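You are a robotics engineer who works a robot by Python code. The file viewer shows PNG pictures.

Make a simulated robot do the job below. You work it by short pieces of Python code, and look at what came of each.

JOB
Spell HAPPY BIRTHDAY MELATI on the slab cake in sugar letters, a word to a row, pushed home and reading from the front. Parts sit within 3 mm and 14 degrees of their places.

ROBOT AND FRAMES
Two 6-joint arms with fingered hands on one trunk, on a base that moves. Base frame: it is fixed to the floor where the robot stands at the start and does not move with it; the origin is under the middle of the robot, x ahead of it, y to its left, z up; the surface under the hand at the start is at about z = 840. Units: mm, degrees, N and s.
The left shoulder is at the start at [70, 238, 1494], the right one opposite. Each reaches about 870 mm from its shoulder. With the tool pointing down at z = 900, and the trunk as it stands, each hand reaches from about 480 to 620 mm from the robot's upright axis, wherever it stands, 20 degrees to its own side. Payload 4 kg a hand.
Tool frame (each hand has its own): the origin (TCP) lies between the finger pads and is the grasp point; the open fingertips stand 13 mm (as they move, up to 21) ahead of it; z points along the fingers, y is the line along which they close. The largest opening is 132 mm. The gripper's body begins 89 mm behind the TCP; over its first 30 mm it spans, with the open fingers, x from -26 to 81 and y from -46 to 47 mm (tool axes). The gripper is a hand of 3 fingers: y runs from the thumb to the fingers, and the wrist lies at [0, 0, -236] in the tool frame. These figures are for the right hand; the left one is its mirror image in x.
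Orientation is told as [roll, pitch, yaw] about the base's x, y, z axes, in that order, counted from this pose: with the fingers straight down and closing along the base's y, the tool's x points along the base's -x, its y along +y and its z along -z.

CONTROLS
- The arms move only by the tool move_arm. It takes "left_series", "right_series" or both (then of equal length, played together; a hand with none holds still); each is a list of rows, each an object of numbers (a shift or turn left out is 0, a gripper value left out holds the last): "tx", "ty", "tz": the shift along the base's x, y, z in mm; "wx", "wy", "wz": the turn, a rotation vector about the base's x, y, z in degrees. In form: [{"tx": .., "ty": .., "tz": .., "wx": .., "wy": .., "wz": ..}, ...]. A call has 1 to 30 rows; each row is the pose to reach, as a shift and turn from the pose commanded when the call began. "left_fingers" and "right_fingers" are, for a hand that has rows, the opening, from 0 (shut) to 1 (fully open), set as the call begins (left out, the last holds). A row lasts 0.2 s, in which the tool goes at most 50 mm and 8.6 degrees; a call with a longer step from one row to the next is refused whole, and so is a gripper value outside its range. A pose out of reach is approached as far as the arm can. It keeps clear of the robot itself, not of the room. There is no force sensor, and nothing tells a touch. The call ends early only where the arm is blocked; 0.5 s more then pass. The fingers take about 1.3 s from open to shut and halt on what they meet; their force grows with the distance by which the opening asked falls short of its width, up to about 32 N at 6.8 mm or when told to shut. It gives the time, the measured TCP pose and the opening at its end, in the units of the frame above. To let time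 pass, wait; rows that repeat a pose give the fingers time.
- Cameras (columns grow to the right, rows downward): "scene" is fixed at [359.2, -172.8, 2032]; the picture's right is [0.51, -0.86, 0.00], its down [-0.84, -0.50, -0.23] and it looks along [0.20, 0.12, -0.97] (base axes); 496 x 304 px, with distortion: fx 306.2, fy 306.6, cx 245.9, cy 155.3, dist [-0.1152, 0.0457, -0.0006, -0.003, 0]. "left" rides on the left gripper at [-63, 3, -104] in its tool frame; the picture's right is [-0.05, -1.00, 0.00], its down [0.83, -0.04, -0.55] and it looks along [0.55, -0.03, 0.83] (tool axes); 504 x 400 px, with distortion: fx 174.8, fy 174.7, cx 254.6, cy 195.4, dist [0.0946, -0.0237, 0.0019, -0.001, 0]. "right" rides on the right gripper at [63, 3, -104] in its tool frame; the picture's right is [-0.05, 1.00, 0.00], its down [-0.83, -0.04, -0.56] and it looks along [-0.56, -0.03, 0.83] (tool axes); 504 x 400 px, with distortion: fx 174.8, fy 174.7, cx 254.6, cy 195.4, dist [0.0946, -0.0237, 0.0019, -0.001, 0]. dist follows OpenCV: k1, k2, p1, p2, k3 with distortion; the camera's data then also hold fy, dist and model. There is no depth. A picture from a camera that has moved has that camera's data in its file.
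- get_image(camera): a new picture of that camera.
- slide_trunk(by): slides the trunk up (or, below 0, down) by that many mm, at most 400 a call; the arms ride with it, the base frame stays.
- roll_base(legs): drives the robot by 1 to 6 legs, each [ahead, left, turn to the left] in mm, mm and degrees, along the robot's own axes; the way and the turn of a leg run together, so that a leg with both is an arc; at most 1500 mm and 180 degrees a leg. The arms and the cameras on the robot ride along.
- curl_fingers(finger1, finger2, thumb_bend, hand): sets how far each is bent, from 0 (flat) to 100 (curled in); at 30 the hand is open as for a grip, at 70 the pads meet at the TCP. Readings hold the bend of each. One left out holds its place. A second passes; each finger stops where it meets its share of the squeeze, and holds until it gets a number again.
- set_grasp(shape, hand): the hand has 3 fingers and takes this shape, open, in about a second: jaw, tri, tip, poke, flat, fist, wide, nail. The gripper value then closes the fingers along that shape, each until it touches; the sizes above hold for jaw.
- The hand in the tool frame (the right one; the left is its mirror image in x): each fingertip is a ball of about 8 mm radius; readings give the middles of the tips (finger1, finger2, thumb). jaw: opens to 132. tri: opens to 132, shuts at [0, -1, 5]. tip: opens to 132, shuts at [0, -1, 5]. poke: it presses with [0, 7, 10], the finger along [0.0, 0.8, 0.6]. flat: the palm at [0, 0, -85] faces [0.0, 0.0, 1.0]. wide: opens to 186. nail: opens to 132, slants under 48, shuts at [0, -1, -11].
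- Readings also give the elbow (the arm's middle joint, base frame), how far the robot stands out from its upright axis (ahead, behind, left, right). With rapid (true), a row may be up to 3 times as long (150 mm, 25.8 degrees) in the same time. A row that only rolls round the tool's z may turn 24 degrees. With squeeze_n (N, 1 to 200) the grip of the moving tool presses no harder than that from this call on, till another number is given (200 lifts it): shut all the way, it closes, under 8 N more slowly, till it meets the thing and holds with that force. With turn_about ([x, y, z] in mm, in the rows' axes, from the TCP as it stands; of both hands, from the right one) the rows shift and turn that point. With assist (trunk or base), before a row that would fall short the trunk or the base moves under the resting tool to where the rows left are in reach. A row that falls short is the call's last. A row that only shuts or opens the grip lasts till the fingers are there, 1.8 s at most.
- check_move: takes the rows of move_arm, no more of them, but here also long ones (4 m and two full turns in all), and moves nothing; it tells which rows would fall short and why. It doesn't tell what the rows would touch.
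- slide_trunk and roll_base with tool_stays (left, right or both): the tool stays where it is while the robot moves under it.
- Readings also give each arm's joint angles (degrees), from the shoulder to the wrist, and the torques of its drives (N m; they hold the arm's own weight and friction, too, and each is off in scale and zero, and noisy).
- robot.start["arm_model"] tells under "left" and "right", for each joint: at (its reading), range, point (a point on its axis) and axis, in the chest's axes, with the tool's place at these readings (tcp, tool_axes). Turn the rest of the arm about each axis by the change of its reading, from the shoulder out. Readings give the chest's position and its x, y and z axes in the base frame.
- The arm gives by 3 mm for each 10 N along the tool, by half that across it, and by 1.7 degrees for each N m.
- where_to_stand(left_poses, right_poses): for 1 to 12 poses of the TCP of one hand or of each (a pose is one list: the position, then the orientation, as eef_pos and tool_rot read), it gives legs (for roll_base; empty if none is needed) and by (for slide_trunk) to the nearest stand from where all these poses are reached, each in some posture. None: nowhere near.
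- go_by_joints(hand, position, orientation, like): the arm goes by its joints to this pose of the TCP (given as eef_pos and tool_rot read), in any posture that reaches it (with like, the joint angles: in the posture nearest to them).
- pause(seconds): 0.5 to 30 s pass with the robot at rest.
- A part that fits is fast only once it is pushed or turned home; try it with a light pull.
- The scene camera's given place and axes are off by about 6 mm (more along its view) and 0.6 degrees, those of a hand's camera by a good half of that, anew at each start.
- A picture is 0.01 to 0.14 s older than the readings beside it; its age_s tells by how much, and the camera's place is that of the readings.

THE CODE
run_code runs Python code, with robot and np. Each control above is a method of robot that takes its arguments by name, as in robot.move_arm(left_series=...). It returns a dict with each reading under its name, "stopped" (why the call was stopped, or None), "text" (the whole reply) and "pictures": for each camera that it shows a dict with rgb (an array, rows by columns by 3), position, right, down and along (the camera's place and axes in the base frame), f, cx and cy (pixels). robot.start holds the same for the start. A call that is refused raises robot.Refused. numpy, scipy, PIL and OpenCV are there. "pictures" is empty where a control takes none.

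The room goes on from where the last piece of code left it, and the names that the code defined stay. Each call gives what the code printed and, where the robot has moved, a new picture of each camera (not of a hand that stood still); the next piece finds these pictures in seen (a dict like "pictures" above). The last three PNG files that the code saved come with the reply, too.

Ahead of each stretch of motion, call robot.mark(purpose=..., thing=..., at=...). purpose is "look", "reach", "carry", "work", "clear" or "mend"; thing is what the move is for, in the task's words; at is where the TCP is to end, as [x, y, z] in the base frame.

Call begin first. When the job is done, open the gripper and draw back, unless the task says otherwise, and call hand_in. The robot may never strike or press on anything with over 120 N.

Request:
begin()

```text
The code runs in /workdir/runs/start0.
time: 0.0
left_eef_pos: [430.1, 585.5, 1069.1]
left_tool_rot: [0.0, 0.2, 0.0]
left_gripper_width: 131.9
left_shape: jaw
left_bend: [30.0, 30.0, 30.0]
left_fingertips: [[-12.1, 73.8, 4.9], [12.5, 74.7, 4.8], [-0.1, -75.5, 4.1]]
left_joint angles: [7.2, 56.4, 0.0, 77.6, 55.7, -90.2, 79.7]
left_joint torques: [8.49, 14.24, -0.1, 3.23, -0.08, 0.04, 0.08]
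left_elbow: [122.8, 504.6, 1323.2]
right_eef_pos: [359.8, -495.8, 986.6]
right_tool_rot: [0.0, 0.1, 0.0]
right_gripper_width: 132.2
right_shape: jaw
right_bend: [30.0, 30.0, 30.0]
right_fingertips: [[11.9, 73.7, 5.3], [-12.1, 73.8, 5.5], [-0.9, -75.4, 4.5]]
right_joint angles: [-14.5, 53.5, 0.0, 95.3, 52.6, -78.6, -85.7]
right_joint torques: [5.26, 14.58, 0.26, 4.86, 0.06, -0.08, -0.36]
right_elbow: [50.5, -493.8, 1304.0]
trunk travel left (down, up): [-940.0, 0.0]
robot x, y, heading: [1.8, -0.4, -0.0]
stands out: [517.0, 235.0, 669.0, 582.0]
chest position: [1.7, -0.2, 1494.2]
chest axes: [[1.0, 0.0, -0.0016], [0.0, 1.0, -0.0002], [0.0016, 0.0002, 1.0]]
at 0 s; pictures: scene, right, left
```

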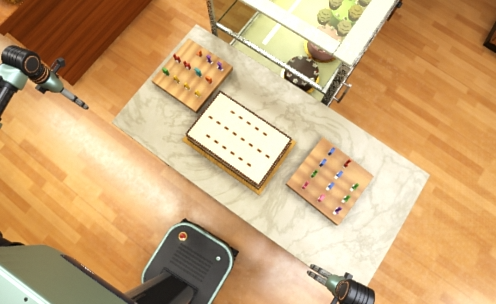

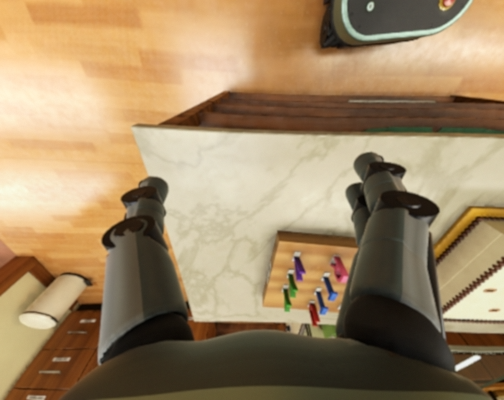

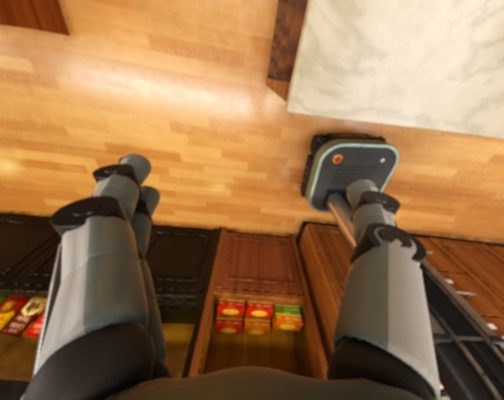

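```python
from PIL import Image
import cv2, os
print(robot.start.keys())
P=robot.start['pictures']
for k,v in P.items():
    print(k,{a:(b if a!='rgb' else b.shape) for a,b in v.items()})
def save(rgb,name,box=None,s=3):
    im=Image.fromarray(rgb)
    if box: im=im.crop(box)
    im=im.resize((int(im.width*s),int(im.height*s)),Image.LANCZOS); im.save(name)
save(P['scene']['rgb'],'a.png',(130,20,400,240),5)
save(P['right']['rgb'],'b.png',(240,190,504,350),5)
print(robot.start['arm_model'])
print(robot.start['text'])
```

```text
dict_keys(['stopped', 'text', 'time', 'left_eef_pos', 'left_tool_rot', 'left_gripper_width', 'left_shape', 'left_bend', 'left_fingertips', 'left_joint angles', 'left_joint torques', 'left_elbow', 'right_eef_pos', 'right_tool_rot', 'right_gripper_width', 'right_shape', 'right_bend', 'right_fingertips', 'right_joint angles', 'right_joint torques', 'right_elbow', 'trunk travel left (down, up)', 'robot x, y, heading', 'stands out', 'chest position', 'chest axes', 'pictures', 'arm_model'])
scene {'position': array([ 359.2, -172.8, 2032. ]), 'right': array([ 0.5091, -0.8607,  0.    ]), 'down': array([-0.8374, -0.4953, -0.231 ]), 'along': array([ 0.1988,  0.1176, -0.973 ]), 'f': 306.2, 'cx': 245.9, 'cy': 155.3, 'fy': 306.6, 'dist': array([-0.1152,  0.0457, -0.0006, -0.003 ,  0.    ]), 'model': 'radial', 'age_s': 0.038, 'rgb': (304, 496, 3)}
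right {'position': array([ 295.8, -492.7, 1091.1]), 'right': array([ 5.240e-02,  9.987e-01, -3.000e-04]), 'down': array([ 0.8314, -0.0435,  0.5539]), 'along': array([ 0.5531, -0.0292, -0.8326]), 'f': 174.8, 'cx': 254.6, 'cy': 195.4, 'fy': 174.7, 'dist': array([ 0.0946, -0.0237,  0.0019, -0.001 ,  0.    ]), 'model': 'radial', 'age_s': 0.048, 'rgb': (400, 504, 3)}
left {'position': array([ 493.6,  589.9, 1172.3]), 'right': array([ 0.0526, -0.9986,  0.0011]), 'down': array([-0.8299, -0.0431,  0.5563]), 'along': array([-0.5555, -0.0302, -0.831 ]), 'f': 174.8, 'cx': 254.6, 'cy': 195.4, 'fy': 174.7, 'dist': array([ 0.0946, -0.0237,  0.0019, -0.001 ,  0.    ]), 'model': 'radial', 'age_s': 0.046, 'rgb': (400, 504, 3)}
{'left': {'at': [7.21, 56.37, 0.0, 77.62, 55.7, -90.25, 79.72], 'range': [[-66.0, 170.0], [-23.0, 147.0], [0.0, 0.0], [2.0, 144.0], [-164.0, 164.0], [-115.0, 115.0], [-172.0, 172.0]], 'point': [[67.6, 167.6, 0.6], [67.6, 237.4, 0.6], [74.4, 317.5, -52.2], [119.9, 504.3, -171.7], [214.9, 546.7, -187.9], [425.9, 585.0, -186.5], [426.1, 585.0, -241.5]], 'axis': [[0.0, -1.0, -0.0002], [0.9919, 0.0, 0.1271], [0.0, 0.0, 0.0], [0.1058, -0.5537, -0.826], [-0.9839, -0.1785, -0.0064], [0.1785, -0.9839, 0.0002], [-0.0021, -0.0002, 1.0]], 'slides': [False, False, False, False, False, False, False], 'tcp': [426.4, 585.0, -422.9], 'tool_axes': [[-1.0, -0.0001, -0.0021], [-0.0001, 1.0, 0.0002], [0.0021, 0.0002, -1.0]]}, 'right': {'at': [-14.49, 53.55, 0.0, 95.28, 52.58, -78.65, -85.68], 'range': [[-66.0, 170.0], [-23.0, 147.0], [0.0, 0.0], [2.0, 144.0], [-164.0, 164.0], [-115.0, 115.0], [-172.0, 172.0]], 'point': [[67.6, -168.1, 0.5], [67.6, -237.9, 0.5], [53.4, -315.3, -54.9], [49.2, -495.7, -191.5], [146.2, -512.2, -228.9], [356.1, -496.3, -270.7], [356.2, -496.3, -325.7]], 'axis':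 [[0.0, -1.0, -0.0002], [-0.9686, 0.0, 0.2486], [0.0, 0.0, 0.0], [0.2, -0.5943, 0.779], [0.9781, 0.074, -0.1946], [0.0754, -0.9972, 0.0], [0.0022, 0.0002, -1.0]], 'slides': [False, False, False, False, False, False, False], 'tcp': [356.6, -496.3, -507.0], 'tool_axes': [[-1.0, -0.0001, -0.0022], [-0.0001, 1.0, 0.0002], [0.0022, 0.0002, -1.0]]}}
time: 0.0
left_eef_pos: [430.1, 585.5, 1069.1]
left_tool_rot: [0.0, 0.2, 0.0]
left_gripper_width: 131.9
left_shape: jaw
left_bend: [30.0, 30.0, 30.0]
left_fingertips: [[-12.1, 73.8, 4.9], [12.5, 74.7, 4.8], [-0.1, -75.5, 4.1]]
left_joint angles: [7.2, 56.4, 0.0, 77.6, 55.7, -90.2, 79.7]
left_joint torques: [8.49, 14.24, -0.1, 3.23, -0.08, 0.04, 0.08]
left_elbow: [122.8, 504.6, 1323.2]
right_eef_pos: [359.8, -495.8, 986.6]
right_tool_rot: [0.0, 0.1, 0.0]
right_gripper_width: 132.2
right_shape: jaw
right_bend: [30.0, 30.0, 30.0]
right_fingertips: [[11.9, 73.7, 5.3], [-12.1, 73.8, 5.5], [-0.9, -75.4, 4.5]]
right_joint angles: [-14.5, 53.5, 0.0, 95.3, 52.6, -78.6, -85.7]
right_joint torques: [5.26, 14.58, 0.26, 4.86, 0.06, -0.08, -0.36]
right_elbow: [50.5, -493.8, 1304.0]
trunk travel left (down, up): [-940.0, 0.0]
robot x, y, heading: [1.8, -0.4, -0.0]
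stands out: [517.0, 235.0, 669.0, 582.0]
chest position: [1.7, -0.2, 1494.2]
chest axes: [[1.0, 0.0, -0.0016], [0.0, 1.0, -0.0002], [0.0016, 0.0002, 1.0]]
at 0 s; pictures: a.png, b.png
```

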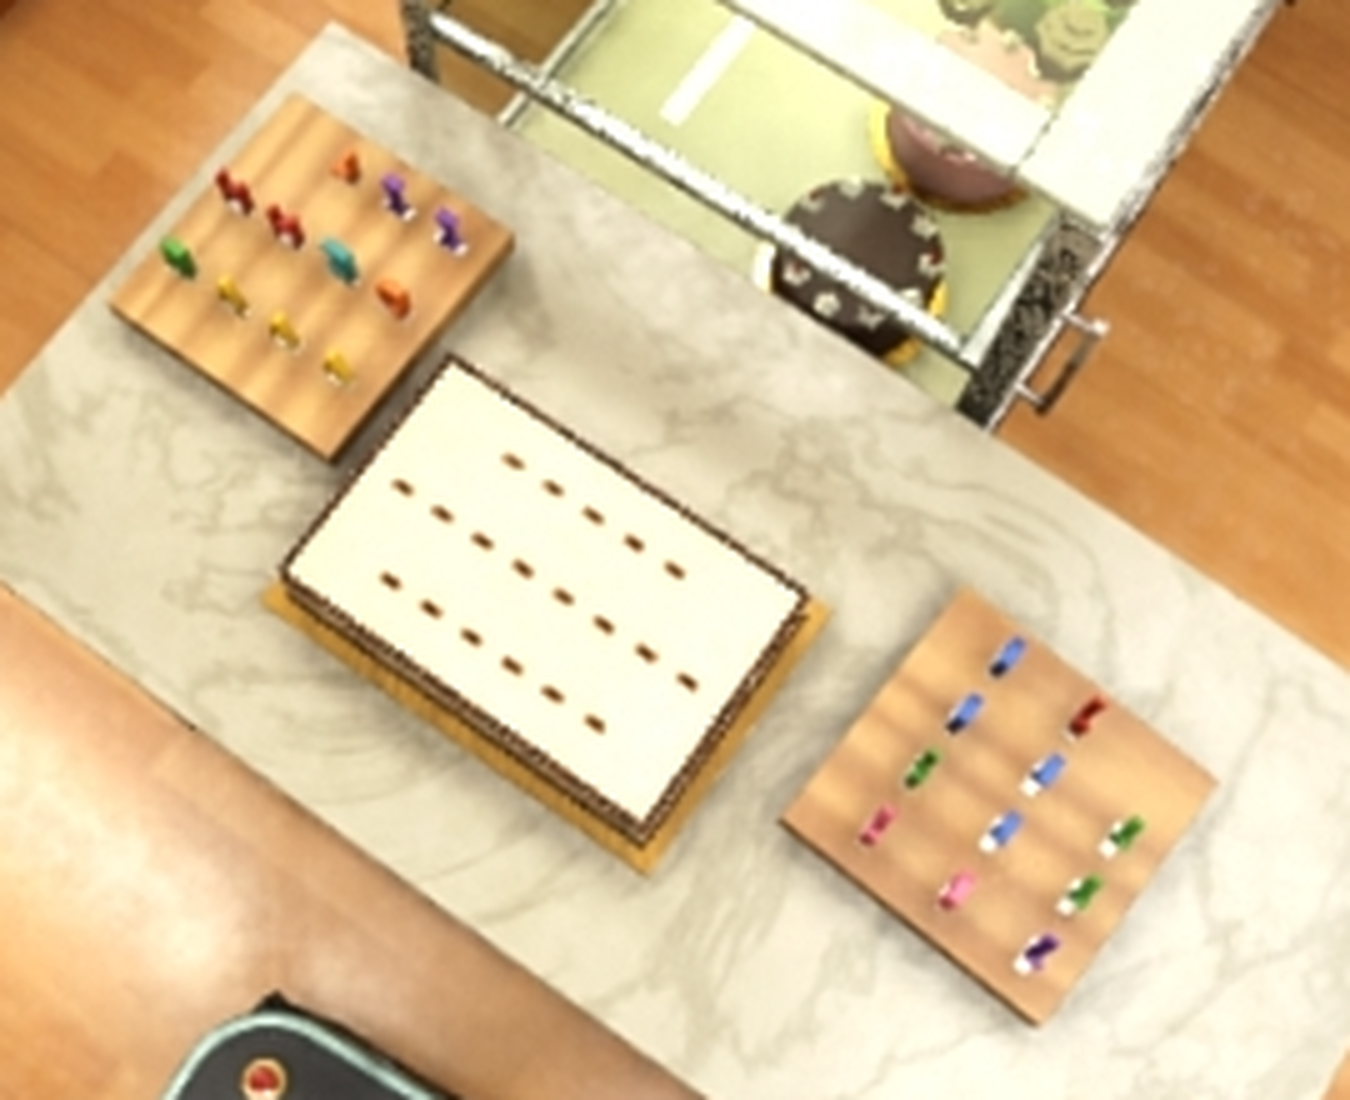

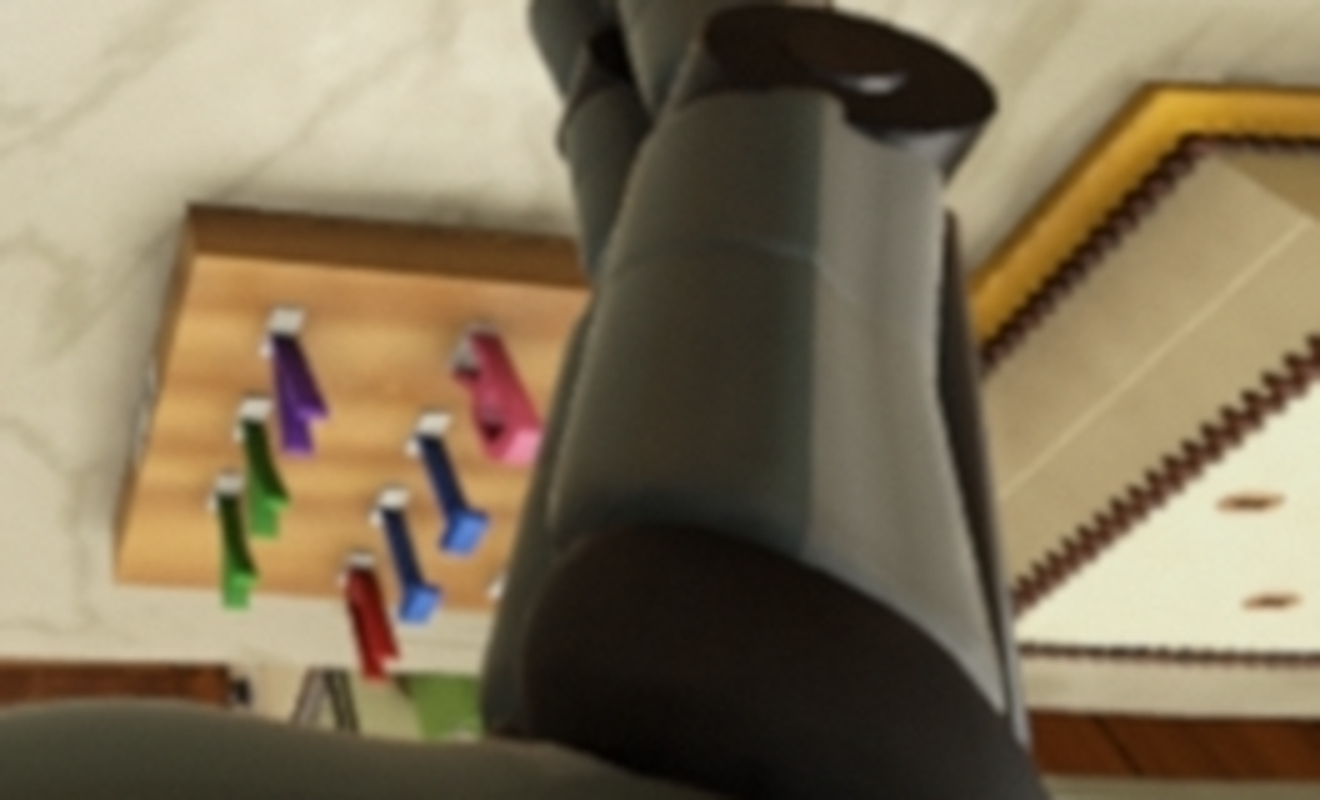

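```python
from scipy.spatial.transform import Rotation as Rot
def Kd(c): return np.array([[c['f'],0,c['cx']],[0,c['fy'],c['cy']],[0,0,1.]]),np.array(c['dist'],float)
def Rc(c):
    M=np.array([c['right'],c['down'],c['along']],float)
    U,_,Vt=np.linalg.svd(M); return U@Vt
def proj(c,X):
    X=np.atleast_2d(np.array(X,float)); K,d=Kd(c)
    Y=(X-c['position'])@Rc(c).T
    x=Y[:,0]/Y[:,2]; y=Y[:,1]/Y[:,2]; r2=x*x+y*y
    k=1+d[0]*r2+d[1]*r2*r2+d[4]*r2**3
    xd=x*k+2*d[2]*x*y+d[3]*(r2+2*x*x); yd=y*k+d[2]*(r2+2*y*y)+2*d[3]*x*y
    out=np.stack([K[0,0]*xd+K[0,2],K[1,1]*yd+K[1,2]],1)
    out[(Y[:,2]<=0)|(r2>4)]=-1e4
    return out
def ray(c,uv):
    K,d=Kd(c); uv=np.atleast_2d(np.array(uv,float))
    n=cv2.undistortPointsIter(uv.reshape(-1,1,2),K,d,None,None,(3,100,1e-10)).reshape(-1,2)
    v=np.c_[n,np.ones(len(n))]@Rc(c); return v/np.linalg.norm(v,axis=1,keepdims=True)
def onz(c,uv,z):
    v=ray(c,uv); t=(z-c['position'][2])/v[:,2]; return c['position']+v*t[:,None]
def tri(obs):
    A=np.zeros((3,3)); b=np.zeros(3)
    for c,uv in obs:
        v=ray(c,uv)[0]; M=np.eye(3)-np.outer(v,v); A+=M; b+=M@c['position']
    X=np.linalg.solve(A,b); return X,[ (proj(c,X)[0]-uv).round(1) for c,uv in obs]
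def warp(c,o,ex,ey,w,h,s):
    jj,ii=np.meshgrid(np.arange(int(w*s)),np.arange(int(h*s)))
    X=np.array(o,float)+(jj.reshape(-1,1)/s)*np.array(ex,float)+(ii.reshape(-1,1)/s)*np.array(ey,float)
    uv=proj(c,X).astype(np.float32).reshape(jj.shape+(2,))
    return cv2.remap(c['rgb'],uv[...,0],uv[...,1],cv2.INTER_CUBIC)
def top(c,z,x0,x1,y0,y1,s=2,grid=50):
    im=np.ascontiguousarray(warp(c,[x1,y1,z],[0,-1,0],[-1,0,0],y1-y0,x1-x0,s))
    if grid:
        for x in range(int(np.ceil(x0/grid)*grid),int(x1)+1,grid):
            r=int((x1-x)*s); cv2.line(im,(0,r),(8,r),(0,0,255),1); cv2.putText(im,str(x),(10,r+4),0,0.4,(0,0,255),1)
        for y in range(int(np.ceil(y0/grid)*grid),int(y1)+1,grid):
            r=int((y1-y)*s); cv2.line(im,(r,0),(r,8),(0,0,255),1); cv2.putText(im,str(y),(r-14,20),0,0.4,(0,0,255),1)
    return im
ims=[robot.get_image(camera='scene') for i in range(12)]
print(ims[0].keys())
S0=dict(P['scene']); S0['rgb']=np.mean([i['pictures']['scene']['rgb'] for i in ims],0).round().astype(np.uint8)
ims=[robot.get_image(camera='right') for i in range(8)]
R0=dict(ims[0]['pictures']['right']); R0['rgb']=np.mean([i['pictures']['right']['rgb'] for i in ims],0).round().astype(np.uint8)
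Image.fromarray(top(S0,870,280,850,-600,600,1.3)).save('a.png')
def cr(u,v,box,s): return (box[0]+(u+.5)/s-.5,box[1]+(v+.5)/s-.5)
bs=(130,20); br=(240,190)
print('board near right',tri([(S0,cr(1040,1022,bs,5)),(R0,cr(193,252,br,5))]))
print('board far right',tri([(S0,cr(1217,782,bs,5)),(R0,cr(116,582,br,5))]))
print('cake base',tri([(S0,cr(648,876,bs,5)),(R0,cr(1152,88,br,5))]))
print('slot',tri([(S0,cr(595,723,bs,5)),(R0,cr(1250,502,br,5))]))
print('slot',tri([(S0,cr(687,682,bs,5)),(R0,cr(1250,502,br,5))]))
save(R0['rgb'],'b.png',None,3)
```

```text
dict_keys(['stopped', 'text', 'taken', 'pictures'])
board near right (array([ 543.4836711 , -464.07117538,  869.45078918]), [array([-0.4, -0.1]), array([-0.7,  0.4])])
board far right (array([ 778.59326843, -501.13002908,  868.46789817]), [array([-1. , -0.3]), array([-1.5,  0.7])])
cake base (array([ 494.80836115, -155.03112704,  848.00317838]), [array([ 0.6, -0.4]), array([ 1.6, -1.3])])
slot (array([595.76773002, -87.89876109, 907.74455248]), [array([ 9.9, -3.7]), array([ 26.3, -12.8])])
slot (array([ 628.38437601, -108.00753105,  908.73702142]), [array([ 0.4, -0.2]), array([ 1. , -0.6])])
at 0 s; pictures: a.png, b.png
```

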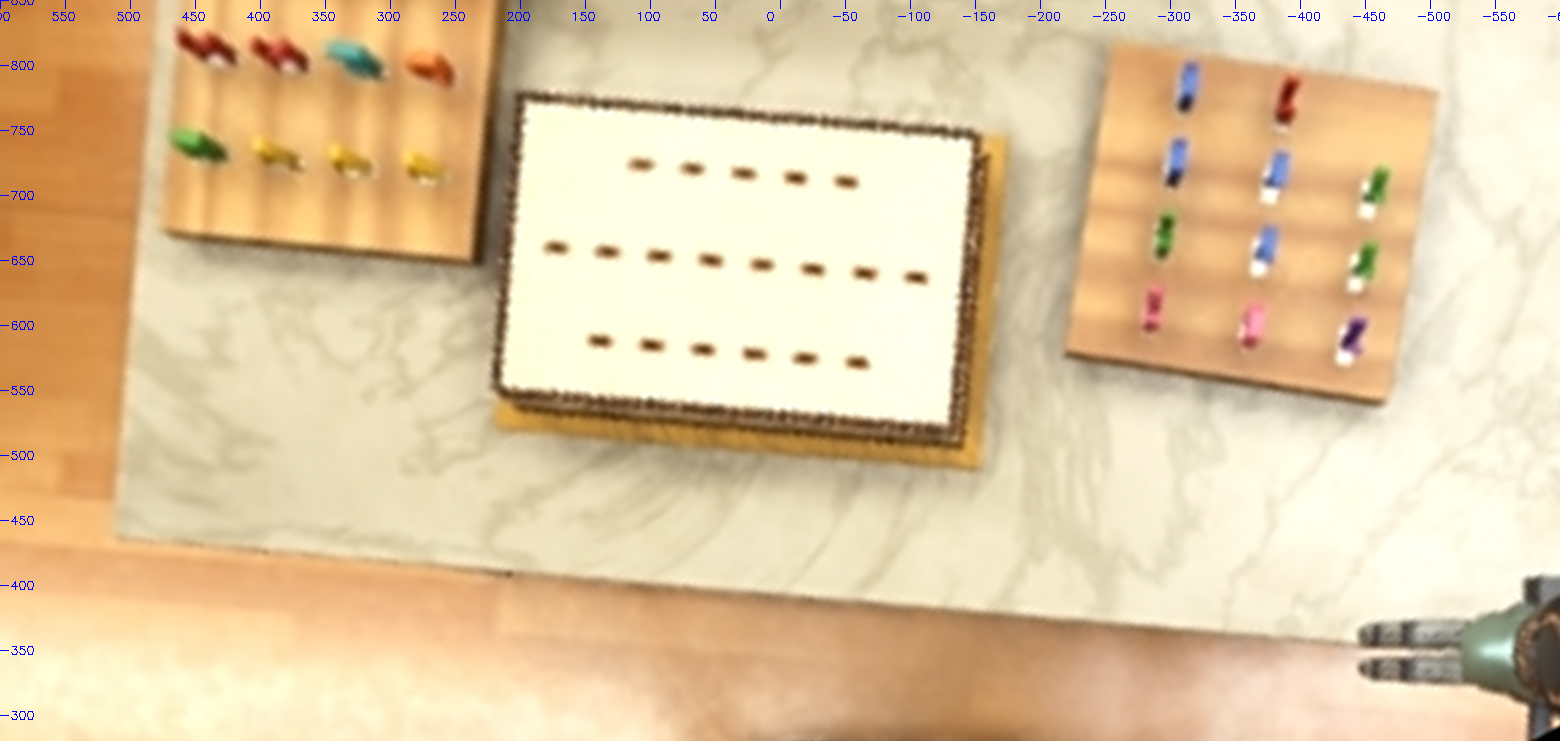

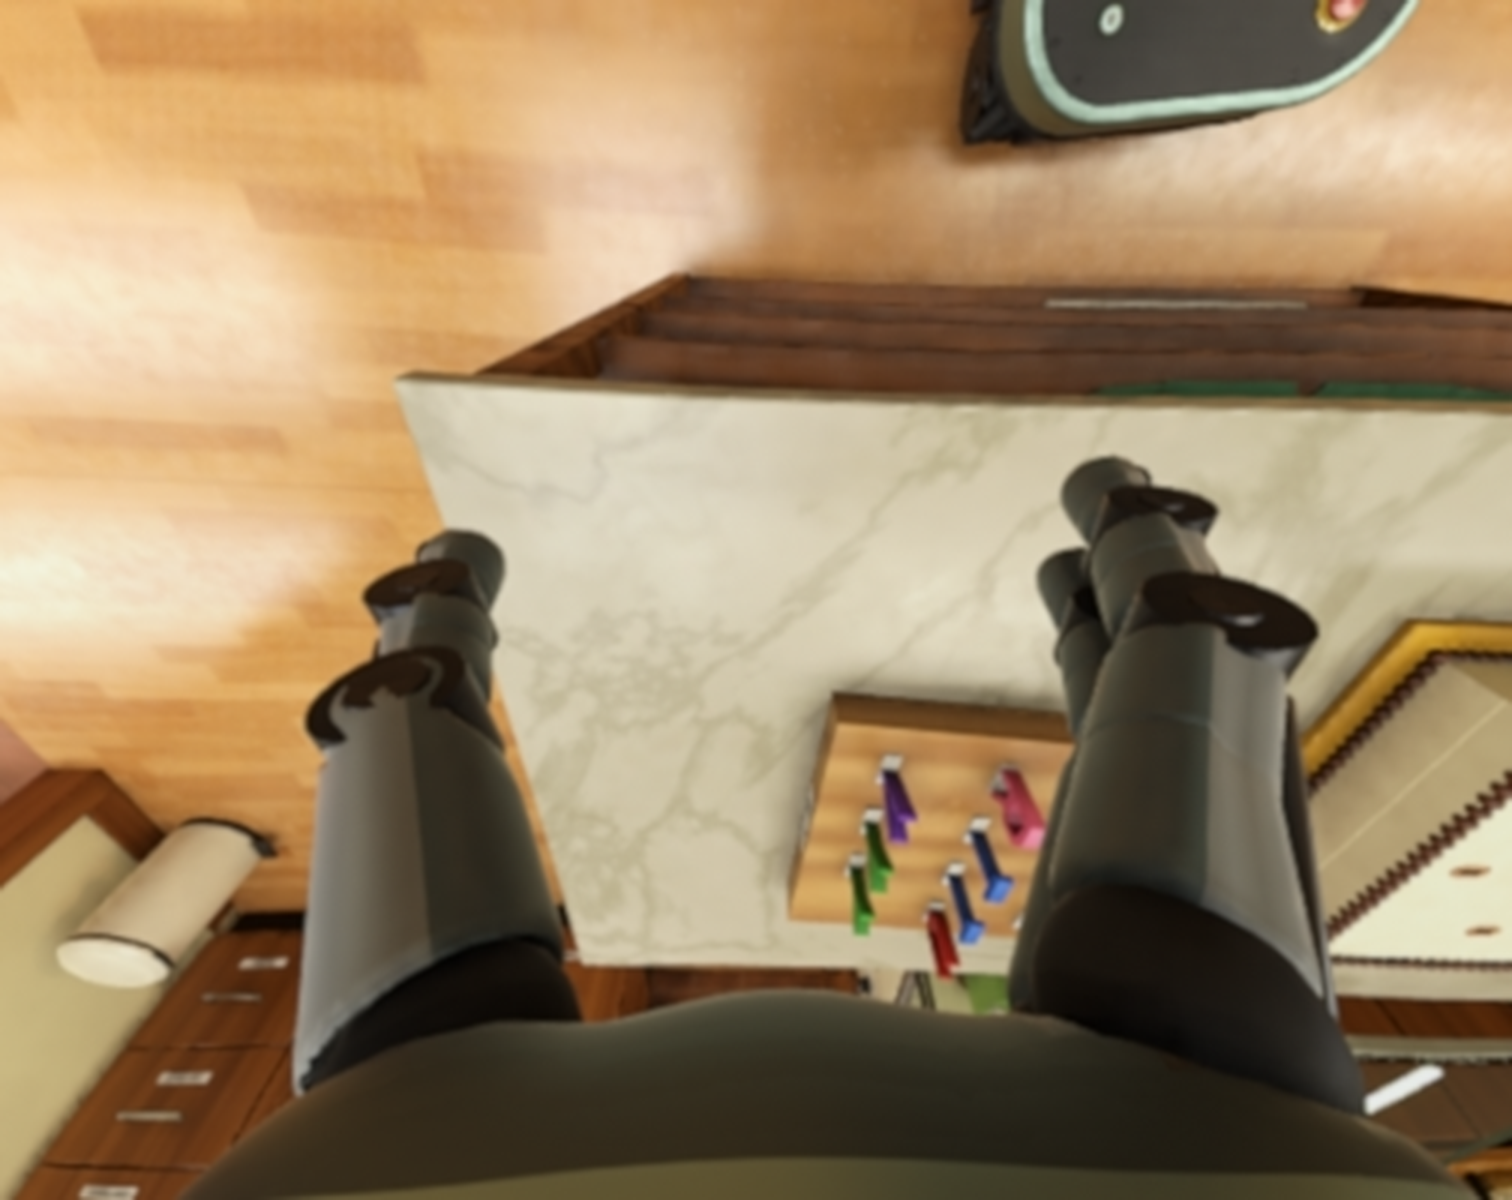

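```python
Image.fromarray(top(S0,870,560,980,160,540,3)).save('a.png')
Image.fromarray(top(S0,870,500,860,-540,-180,3)).save('b.png')
L0=P['left']
print('counter edge',onz(S0,[(114,123),(368,287),(429,176),(196,25)],840))
print('counter corner R0',onz(R0,[(133,126)],840),'L0',onz(L0,[(287,113)],840))
print('cabinet floor R0',onz(R0,[(228,91.5),(450,96)],0), 'L0',onz(L0,[(268,79)],0))
print('button',tri([(S0,(182.5,235.7)),(R0,(447.5,2.5)),(L0,(338,159))]))
print('base front', onz(S0,[(185,220),(237,250),(210,233)],300), onz(S0,[(185,220),(237,250),(210,233)],100))
for name,lp,rp in [('all',[[860,270,905,0,0,-94],[860,400,905,0,0,-94],[720,440,905,0,0,-94],[570,-50,945,0,0,-94],[710,-50,945,0,0,-94]],[[770,-310,905,0,0,-8],[580,-440,905,0,0,-8],[700,-460,905,0,0,-8],[710,100,945,0,0,-94],[650,165,945,0,0,-94]]),]:
    try:
        r=robot.where_to_stand(left_poses=lp,right_poses=rp); print(r['text'])
    except Exception as e: print(e)
r=robot.where_to_stand(left_poses=lp); print(r['text'])
r=robot.where_to_stand(right_poses=rp); print(r['text'])
save(S0['rgb'],'c.png',None,3)
```

```text
counter edge [[ 441.45853994  516.18608471  840.        ]
 [ 399.08966077 -684.98906994  840.        ]
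 [ 911.13621078 -722.15784062  840.        ]
 [1011.94127014  476.4708236   840.        ]]
counter corner R0 [[ 344.43312784 -655.31941227  840.        ]] L0 [[444.22434864 531.28403918 840.        ]]
cabinet floor R0 [[ 356.55545885 -635.99123578    0.        ]
 [ 458.22398374  503.71677839    0.        ]] L0 [[478.12462439 514.18555835   0.        ]]
button (array([144.78816145, 116.28879051, 260.58380075]), [array([ 0.1, -1.7]), array([ 0.3, -3.6]), array([0.4, 0. ])])
base front [[ 221.14172642  139.98514908  300.        ]
 [ 230.57911839 -192.84739812  300.        ]
 [ 232.76315492  -17.48152879  300.        ]] [[ 205.19966249  176.10352657  100.        ]
 [ 215.72682259 -195.16234016  100.        ]
 [ 218.16305733    0.45362955  100.        ]]
legs: None
by: None
legs: None
by: None
legs: None
by: None
at 0 s; pictures: scene, a.png, b.png, c.png
```

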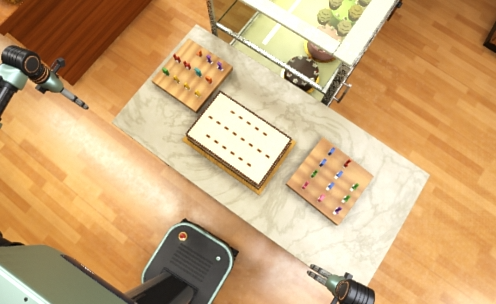

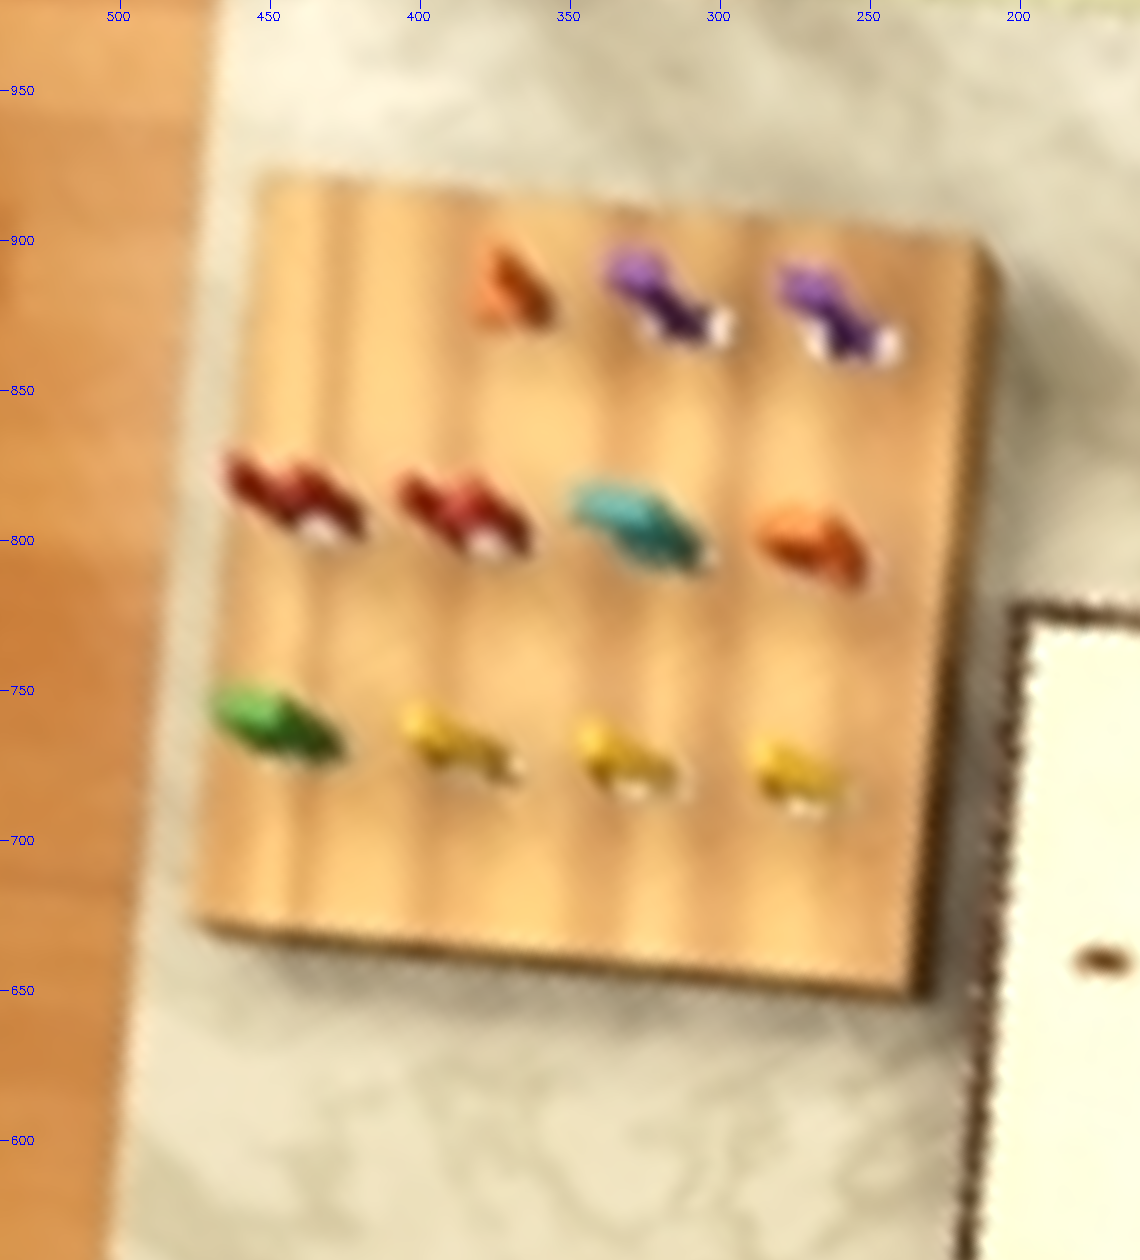

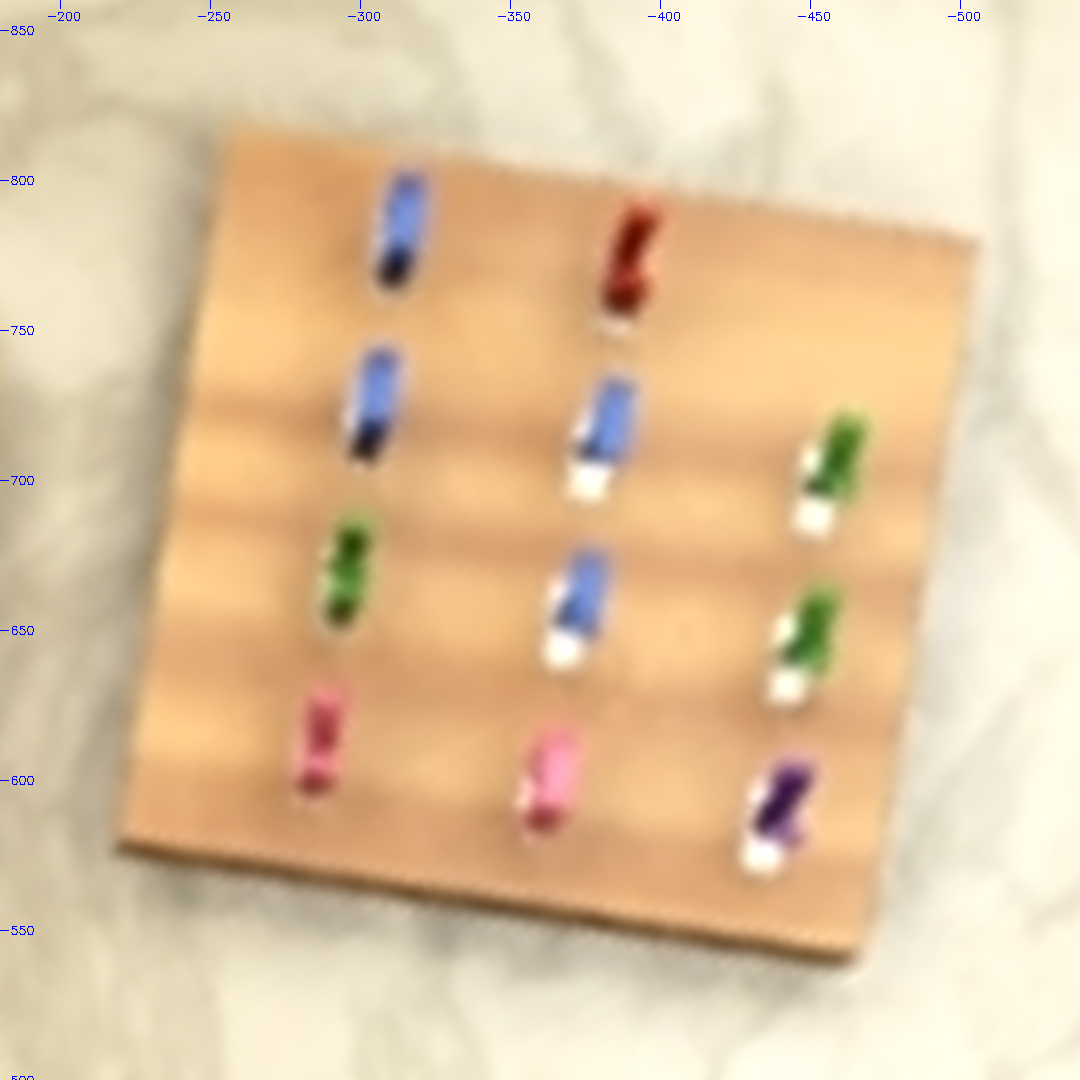

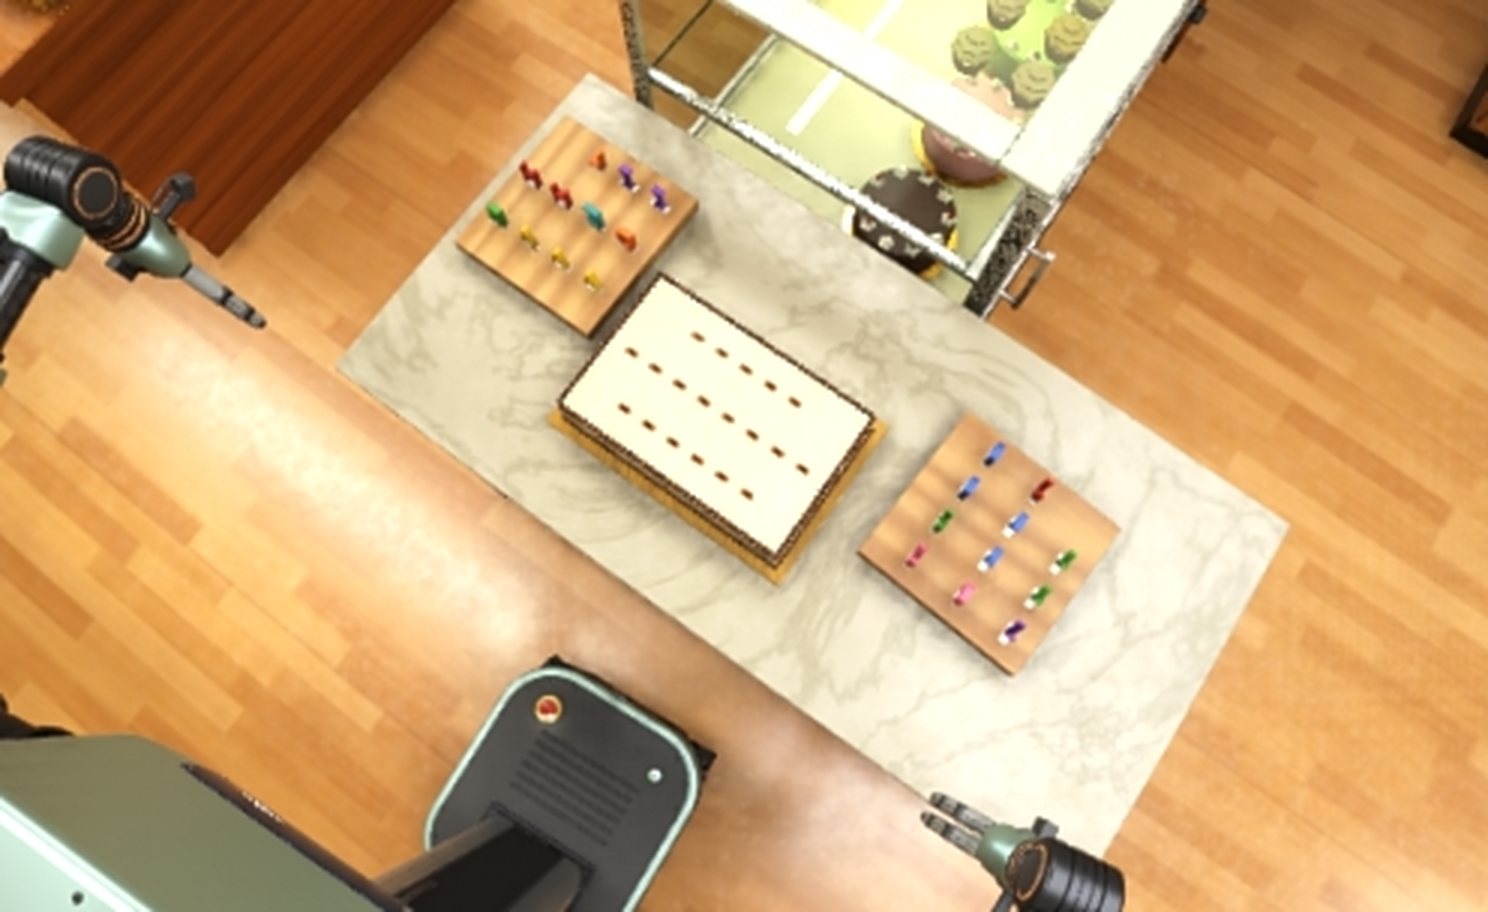

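```python
from scipy.optimize import least_squares
AM=robot.start['arm_model']
R00=np.diag([-1.,1,-1])
def Rt(rpy): return Rot.from_euler('xyz',rpy,degrees=True).as_matrix()@R00
def fk(h,q):
    m=AM[h]; R=np.eye(3); t=np.zeros(3)
    for i in range(7):
        a=np.array(m['axis'][i]); 
        if np.linalg.norm(a)<.5: continue
        a=a/np.linalg.norm(a); p=np.array(m['point'][i])
        Ri=Rot.from_rotvec(a*np.radians(q[i]-m['at'][i])).as_matrix()
        t=t+R@(p-Ri@p); R=R@Ri
        if i==1: el=R@np.array(m['point'][3])+t
    return R@np.array(m['tcp'])+t, R@np.array(m['tool_axes']).T, el
def ik(h,pos,rpy,stand,q0=None):
    m=AM[h]; Rb=Rot.from_euler('z',stand[2],degrees=True).as_matrix()
    p=Rb.T@(np.array(pos,float)-[stand[0],stand[1],stand[3]]); Rg=Rb.T@Rt(rpy)
    idx=[0,1,3,4,5,6]; lo=np.array(m['range'])[idx,0]; hi=np.array(m['range'])[idx,1]
    def full(x): q=np.zeros(7); q[idx]=x; return q
    def f(x):
        a,R,_=fk(h,full(x)); return np.r_[a-p,300*Rot.from_matrix(R@Rg.T).as_rotvec()]
    if q0 is None:
        q0=np.array(m['at'],float); q0[6]+= rpy[2] if h=='left' else -rpy[2]
    s=least_squares(f,np.clip(np.array(q0)[idx],lo+1,hi-1),bounds=(lo,hi))
    q=full(s.x); return q.round(0),round(float(np.linalg.norm(s.fun)),1),(Rb@fk(h,q)[2]+[stand[0],stand[1],stand[3]]).round(0)
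LP=[[872,365,900],[862,255,900],[808,435,900],[735,440,900],[718,265,900],[565,-60,940],[700,-52,940],[628,-108,940],[650,160,940],[712,100,940],[578,130,940]]
RP=[[780,-310,900],[770,-388,900],[697,-455,900],[585,-437,900],[607,-285,900],[565,-60,940],[700,-52,940],[628,-108,940],[650,160,940],[712,100,940],[578,130,940]]
for st in [(150,0,-5,1300),(150,20,-12,1280),(140,40,-22,1300)]:
    print(st)
    for p in LP: print(' L',p,*ik('left',p,[0,0,-94],st))
    for p in RP: print(' R',p,*ik('right',p,[0,0,-8 if p[2]<920 else -94],st))
```

```text
(150, 0, -5, 1300)
 L [872, 365, 900] [ 69.  16.   0.  11.   6. -78. -15.] 23.7 [ 543.  295. 1220.]
 L [862, 255, 900] [ 70.   7.   0.  11.   2. -80.  -6.] 5.4 [ 549.  243. 1218.]
 L [808, 435, 900] [ 56.  25.   0.  33.  14. -91. -20.] 0.0 [ 506.  342. 1161.]
 L [735, 440, 900] [  33.   32.    0.   67.   27. -103.  -11.] 0.0 [ 426.  386. 1090.]
 L [718, 265, 900] [  28.   12.    0.   85.   11. -113.   -0.] 0.0 [ 417.  280. 1038.]
 L [565, -60, 940] [  20.  -23.    0.   92.   -9. -115.    6.] 130.5 [ 355.   95. 1033.]
 L [700, -52, 940] [  43.  -23.    0.   61.  -12. -109.   14.] 50.2 [ 451.   86. 1107.]
 L [628, -108, 940] [  40.  -23.    0.   64.   -5. -112.   16.] 120.4 [ 440.   87. 1095.]
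 L [650, 160, 940] [  16.  -11.    0.  105.  -14. -115.   -3.] 46.6 [ 349.  159. 1007.]
 L [712, 100, 940] [  32.  -14.    0.   85.  -14. -115.    2.] 14.5 [ 419.  136. 1052.]
 L [578, 130, 940] [   4.  -23.    0.  119.  -27. -115.  -12.] 42.0 [ 276.  102. 1008.]
 R [780, -310, 900] [ 52.   2.   0.  45.   1. -97. -88.] 0.0 [ 465. -275. 1126.]
 R [770, -388, 900] [ 53.  10.   0.  43.   6. -96. -94.] 0.0 [ 461. -319. 1133.]
 R [697, -455, 900] [  38.   20.    0.   65.   16. -105.  -96.] 0.0 [ 396. -373. 1083.]
 R [585, -437, 900] [  15.   31.    0.   98.   32. -112.  -83.] 0.0 [ 283. -417. 1043.]
 R [607, -285, 900] [  15.    1.    0.  102.    2. -115.  -87.] 22.4 [ 310. -261. 1000.]
 R [565, -60, 940] [  14.  -23.    0.  101.  -14. -115.   -1.] 103.7 [ 309. -127. 1022.]
 R [700, -52, 940] [  42.  -23.    0.   63.  -13. -110.   11.] 46.0 [ 428. -137. 1103.]
 R [628, -108, 940] [  24.  -23.    0.   92.  -19. -115.    0.] 46.6 [ 353. -131. 1042.]
 R [650, 160, 940] [ 72. -23.   0.   2.  15. -82.  18.] 192.7 [ 496. -143. 1238.]
 R [712, 100, 940] [ 74. -23.   0.   2.   9. -80.  20.] 128.1 [ 499. -144. 1251.]
 R [578, 130, 940] [ 70. -23.   0.   2.  13. -87.  19.] 210.9 [ 494. -143. 1228.]
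(150, 20, -12, 1280)
 L [872, 365, 900] [ 64.  24.   0.  21.  10. -87. -14.] 0.0 [ 564.  306. 1180.]
 L [862, 255, 900] [ 54.  14.   0.  43.   8. -98.  -2.] 0.0 [ 545.  259. 1123.]
 L [808, 435, 900] [  42.   35.    0.   54.   26. -100.  -12.] 0.0 [ 498.  377. 1106.]
 L [735, 440, 900] [  22.   45.    0.   78.   43. -104.   -1.] 0.0 [ 423.  438. 1083.]
 L [718, 265, 900] [  22.   22.    0.   95.   24. -115.   10.] 8.5 [ 426.  329. 1017.]
 L [565, -60, 940] [  17.  -23.    0.   98.  -12. -115.   10.] 119.5 [ 354.   91. 1008.]
 L [700, -52, 940] [  39.  -23.    0.   74.  -17. -115.   16.] 24.4 [ 444.   72. 1070.]
 L [628, -108, 940] [  38.  -23.    0.   71.   -9. -115.   20.] 96.3 [ 441.   73. 1067.]
 L [650, 160, 940] [  11.    6.    0.  113.    9. -115.   12.] 70.0 [360. 249. 973.]
 L [712, 100, 940] [  28.   -9.    0.   92.  -10. -115.    7.] 43.3 [ 427.  154. 1015.]
 L [578, 130, 940] [  -1.  -23.    0.  127.  -29. -115.   -9.] 58.0 [266. 110. 985.]
 R [780, -310, 900] [ 66.  -4.   0.  23.  -2. -88. -90.] 0.0 [ 469. -267. 1176.]
 R [770, -388, 900] [ 72.   3.   0.  11.   1. -82. -97.] 1.6 [ 470. -308. 1208.]
 R [697, -455, 900] [  49.   12.    0.   53.    8. -103. -101.] 0.0 [ 402. -346. 1096.]
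 R [585, -437, 900] [  25.   20.    0.   90.   21. -115.  -94.] 5.5 [ 295. -368. 1021.]
 R [607, -285, 900] [  22.   -7.    0.   96.   -8. -115.  -95.] 25.2 [ 319. -218.  997.]
 R [565, -60, 940] [  19.  -23.    0.   95.  -10. -115.   -4.] 128.3 [ 317. -131. 1012.]
 R [700, -52, 940] [  53.  -23.    0.   47.   -6. -107.   10.] 74.8 [ 441. -157. 1127.]
 R [628, -108, 940] [  31.  -23.    0.   82.  -15. -115.   -2.] 70.3 [ 367. -141. 1043.]
 R [650, 160, 940] [ 73. -23.   0.   2.  19. -84.  11.] 230.6 [ 477. -165. 1223.]
 R [712, 100, 940] [ 76. -23.   0.   2.  14. -82.  12.] 168.7 [ 480. -165. 1237.]
 R [578, 130, 940] [ 71. -23.   0.   2.  17. -89.  12.] 240.5 [ 475. -164. 1214.]
(140, 40, -22, 1300)
 L [872, 365, 900] [ 47.  36.   0.  41.  24. -93.  -8.] 0.0 [ 557.  329. 1145.]
 L [862, 255, 900] [  43.   26.    0.   54.   19. -100.    3.] 0.0 [ 547.  283. 1111.]
 L [808, 435, 900] [ 26.  50.   0.  61.  44. -96.  -4.] 0.0 [ 492.  417. 1126.]
 L [735, 440, 900] [ -2.  67.   0.  83.  67. -85.  12.] 0.0 [ 426.  498. 1173.]
 L [718, 265, 900] [  11.   39.    0.   99.   40. -108.   24.] 0.0 [ 438.  392. 1061.]
 L [565, -60, 940] [  13.  -23.    0.  104.  -18. -115.   15.] 73.7 [ 333.   83. 1020.]
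 L [700, -52, 940] [  33.  -17.    0.   83.  -16. -115.   20.] 8.4 [ 432.   75. 1059.]
 L [628, -108, 940] [  30.  -23.    0.   83.  -17. -115.   23.] 44.1 [ 405.   54. 1060.]
 L [650, 160, 940] [   5.   29.    0.  119.   37. -115.   35.] 36.4 [ 403.  359. 1025.]
 L [712, 100, 940] [  22.    8.    0.   98.    9. -115.   20.] 40.3 [ 443.  221. 1017.]
 L [578, 130, 940] [  -5.   28.    0.  132.   37. -115.   41.] 51.6 [ 353.  371. 1015.]
 R [780, -310, 900] [ 70. -13.   0.  11.  -4. -76. -91.] 44.1 [ 422. -254. 1222.]
 R [770, -388, 900] [ 70.  -6.   0.  11.  -2. -76. -98.] 49.4 [ 414. -289. 1222.]
 R [697, -455, 900] [  70.    1.    0.   11.    0.  -79. -105.] 13.1 [ 400. -328. 1219.]
 R [585, -437, 900] [  37.    5.    0.   72.    4. -109. -106.] 0.0 [ 303. -312. 1063.]
 R [607, -285, 900] [  31.  -16.    0.   80.  -15. -111. -101.] 0.0 [ 316. -193. 1051.]
 R [565, -60, 940] [  29.  -23.    0.   78.   -5. -115.   -7.] 148.5 [ 319. -154. 1058.]
 R [700, -52, 940] [ 75. -23.   0.   2.   7. -81.   3.] 111.4 [ 432. -199. 1252.]
 R [628, -108, 940] [  42.  -23.    0.   62.   -7. -111.   -4.] 97.5 [ 363. -171. 1100.]
 R [650, 160, 940] [ 68. -23.   0.   2.  23. -79.  -2.] 281.8 [ 425. -197. 1220.]
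 R [712, 100, 940] [ 72. -23.   0.   2.  20. -77.  -1.] 228.5 [ 429. -198. 1237.]
 R [578, 130, 940] [ 67. -23.   0.   2.  20. -84.  -0.] 275.9 [ 423. -196. 1212.]
at 0 s; pictures: none, as the robot has not moved
```

```python
import itertools,time
# fast reach test: wrist-centre model (3 first joints + wrist pitch limit)
def wrist_table(h):
    m=AM[h]; out=[]
    g1=np.arange(-66,171,2.); g2=np.arange(-23,120,2.); g4=np.arange(2,145,2.)
    def rot(i,q): 
        a=np.array(m['axis'][i]); a/=np.linalg.norm(a); return Rot.from_rotvec(np.outer(np.radians(q-m['at'][i]),a)).as_matrix(),np.array(m['point'][i])
    R4,p4=rot(3,g4); R2,p2=rot(1,g2); R1,p1=rot(0,g1)
    w=np.array(m['point'][5]); ax=-np.array(m['axis'][4]) if h=='left' else np.array(m['axis'][4])
    W=R4@(w-p4)+p4; A=R4@ax
    W=np.einsum('aij,bj->abi',R2,W-p2)+p2; A=np.einsum('aij,bj->abi',R2,A)
    W=np.einsum('cij,abj->cabi',R1,W-p1)+p1; A=np.einsum('cij,abj->cabi',R1,A)
    Q=np.stack(np.meshgrid(g1,g2,g4,indexing='ij'),-1)
    q6=np.degrees(np.arccos(-A[...,2]))
    marg=np.minimum.reduce([Q[...,1]+23,115-q6,(Q[...,2]-22)/2,144-Q[...,2],100-Q[...,0]])
    return W.reshape(-1,3),marg.reshape(-1),Q.reshape(-1,3)
from scipy.spatial import cKDTree
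WT={h:wrist_table(h) for h in ('left','right')}
KD={}
for h in WT:
    W,m,Q=WT[h]; k=(W[:,2]<60)&(W[:,2]>-450)&(Q[:,0]<100); KD[h]=(cKDTree(W[k]),m[k])
def margin(h,pts,st):
    Rb=Rot.from_euler('z',st[2],degrees=True).as_matrix()
    p=(np.array(pts,float)+[0,0,236]-[st[0],st[1],st[3]])@Rb
    d,i=KD[h][0].query(p); return np.where(d<14,KD[h][1][i],-20-d/10)
def xmax(y,hd,mg=15):
    c=np.array([[175,155],[175,-155],[-175,155],[-175,-155]]); a=np.radians(hd)
    X=c[:,0]*np.cos(a)-c[:,1]*np.sin(a); Y=c[:,0]*np.sin(a)+c[:,1]*np.cos(a)+y
    return np.min(399+0.084*Y-X)-60-mg
cake=[[565,-60,935],[700,-52,935],[628,-108,935],[650,160,935],[712,100,935],[578,130,935]]
cake=cake+[[a,b,985] for a,b,c in cake]
LB=[[872,365,895],[862,255,895],[808,435,895],[735,440,895],[718,265,895]]; LB+=[[a,b,985] for a,b,c in LB]
RB=[[780,-310,895],[770,-388,895],[697,-455,895],[585,-437,895],[607,-285,895]]; RB+=[[a,b,985] for a,b,c in RB]
for h,B,hs in (('left',LB,range(-90,1,5)),('right',RB,range(0,91,5))):
    res=[]
    for hd in hs:
        for y in range(-400,401,25):
            for dx in (0,25,50,100):
                for z in range(1250,1495,30):
                    st=(round(xmax(y,hd)-dx),y,hd,z); res.append((margin(h,cake+B,st).min(),st))
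    res.sort(reverse=True); print(h,[(round(a,1),b) for a,b in res[:25]])
```

```text
code5:15: RuntimeWarning: invalid value encountered in arccos
  q6=np.degrees(np.arccos(-A[...,2]))
left [(np.float64(-3.0), (108, 200, -40, 1430)), (np.float64(-4.9), (83, 200, -40, 1400)), (np.float64(-5.1), (85, 225, -40, 1400)), (np.float64(-6.0), (87, 250, -40, 1400)), (np.float64(-7.0), (89, 275, -40, 1370)), (np.float64(-7.0), (107, 150, -35, 1400)), (np.float64(-8.0), (107, 150, -35, 1430)), (np.float64(-9.0), (110, 250, -45, 1460)), (np.float64(-9.0), (110, 225, -40, 1460)), (np.float64(-9.0), (110, 225, -40, 1430)), (np.float64(-9.0), (88, 275, -45, 1430)), (np.float64(-10.0), (112, 250, -40, 1430)), (np.float64(-10.0), (87, 250, -40, 1370)), (np.float64(-10.0), (85, 250, -45, 1430)), (np.float64(-10.7), (82, 150, -35, 1370)), (np.float64(-11.1), (84, 175, -35, 1370)), (np.float64(-12.9), (89, 275, -40, 1340)), (np.float64(-13.0), (60, 225, -40, 1340)), (np.float64(-13.1), (62, 250, -40, 1340)), (np.float64(-16.8), (89, 275, -40, 1310)), (np.float64(-17.0), (63, 225, -35, 1310)), (np.float64(-17.0), (84, 175, -35, 1340)), (np.float64(-17.1), (64, 275, -40, 1310)), (np.float64(-18.2), (80, 75, -30, 1310)), (np.float64(-18.2), (57, 150, -35, 1310))]
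right [(np.float64(-21.5), (92, -25, 25, 1490)), (np.float64(-21.8), (90, -50, 25, 1490)), (np.float64(-22.0), (65, -50, 25, 1460)), (np.float64(-22.0), (67, -25, 25, 1460)), (np.float64(-22.1), (85, -75, 30, 1490)), (np.float64(-22.1), (94, 0, 25, 1490)), (np.float64(-22.2), (63, -75, 25, 1430)), (np.float64(-22.2), (49, 0, 20, 1370)), (np.float64(-22.3), (104, 50, 20, 1460)), (np.float64(-22.4), (76, 25, 20, 1430)), (np.float64(-22.4), (-3, -25, 20, 1250)), (np.float64(-22.4), (62, -50, 30, 1490)), (np.float64(-22.4), (47, -25, 20, 1400)), (np.float64(-22.4), (90, -50, 25, 1460)), (np.float64(-22.5), (49, 0, 20, 1400)), (np.float64(-22.5), (69, 0, 25, 1460)), (np.float64(-22.5), (42, -25, 25, 1430)), (np.float64(-22.6), (101, 25, 20, 1460)), (np.float64(-22.6), (89, 100, 15, 1370)), (np.float64(-22.6), (74, 0, 20, 1430)), (np.float64(-22.7), (51, 25, 20, 1370)), (np.float64(-22.7), (96, 25, 25, 1490)), (np.float64(-22.7), (40, -50, 25, 1430)), (np.float64(-22.7), (64, 100, 15, 1310)), (np.float64(-22.7), (99, 0, 20, 1490))]
at 0 s; pictures: none, as the robot has not moved
```

```python
def face(c,p,ang,w=60,h=60,s=5,z0=860):
    ex=np.array([np.cos(np.radians(ang)),np.sin(np.radians(ang)),0])
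    return warp(c,np.array([p[0],p[1],z0+h])-ex*w/2,ex,[0,0,-1],w,h,s)
ft={'purple':(887,772),'green1':(871,822),'green2':(855,866),'pink':(1003,780),'blue1':(977,829),'blue2':(953,873),'red':(935,912)}
row=[]
for k,(u,v) in ft.items():
    p=onz(R0,cr(u,v,(0,0),3),872)[0]; print(k,p.round(1))
    row.append(face(R0,p+[4,-4,0],-9,s=4))
Image.fromarray(np.hstack(row)).save('a.png')
save(R0['rgb'],'b.png',(270,240,360,335),12)
row=[]
for (x,y) in [(727,435),(722,380),(718,326),(713,270),(803,432),(799,377),(794,321),(789,265),(873,367),(868,312),(864,257)]:
    row.append(face(S0,(x,y),-94,s=4,w=70))
Image.fromarray(np.vstack([np.hstack(row[:4]),np.hstack(row[4:8]),np.hstack(row[8:]+row[:1])])).save('c.png')
```

```text
purple [ 587.6 -429.5  872. ]
green1 [ 640.3 -437.1  872. ]
green2 [ 693.7 -446.3  872. ]
pink [ 597.1 -355.8  872. ]
blue1 [ 649.6 -364.1  872. ]
blue2 [ 704.1 -373.5  872. ]
red [ 759.5 -380.7  872. ]
at 0 s; pictures: a.png, b.png, c.png
```

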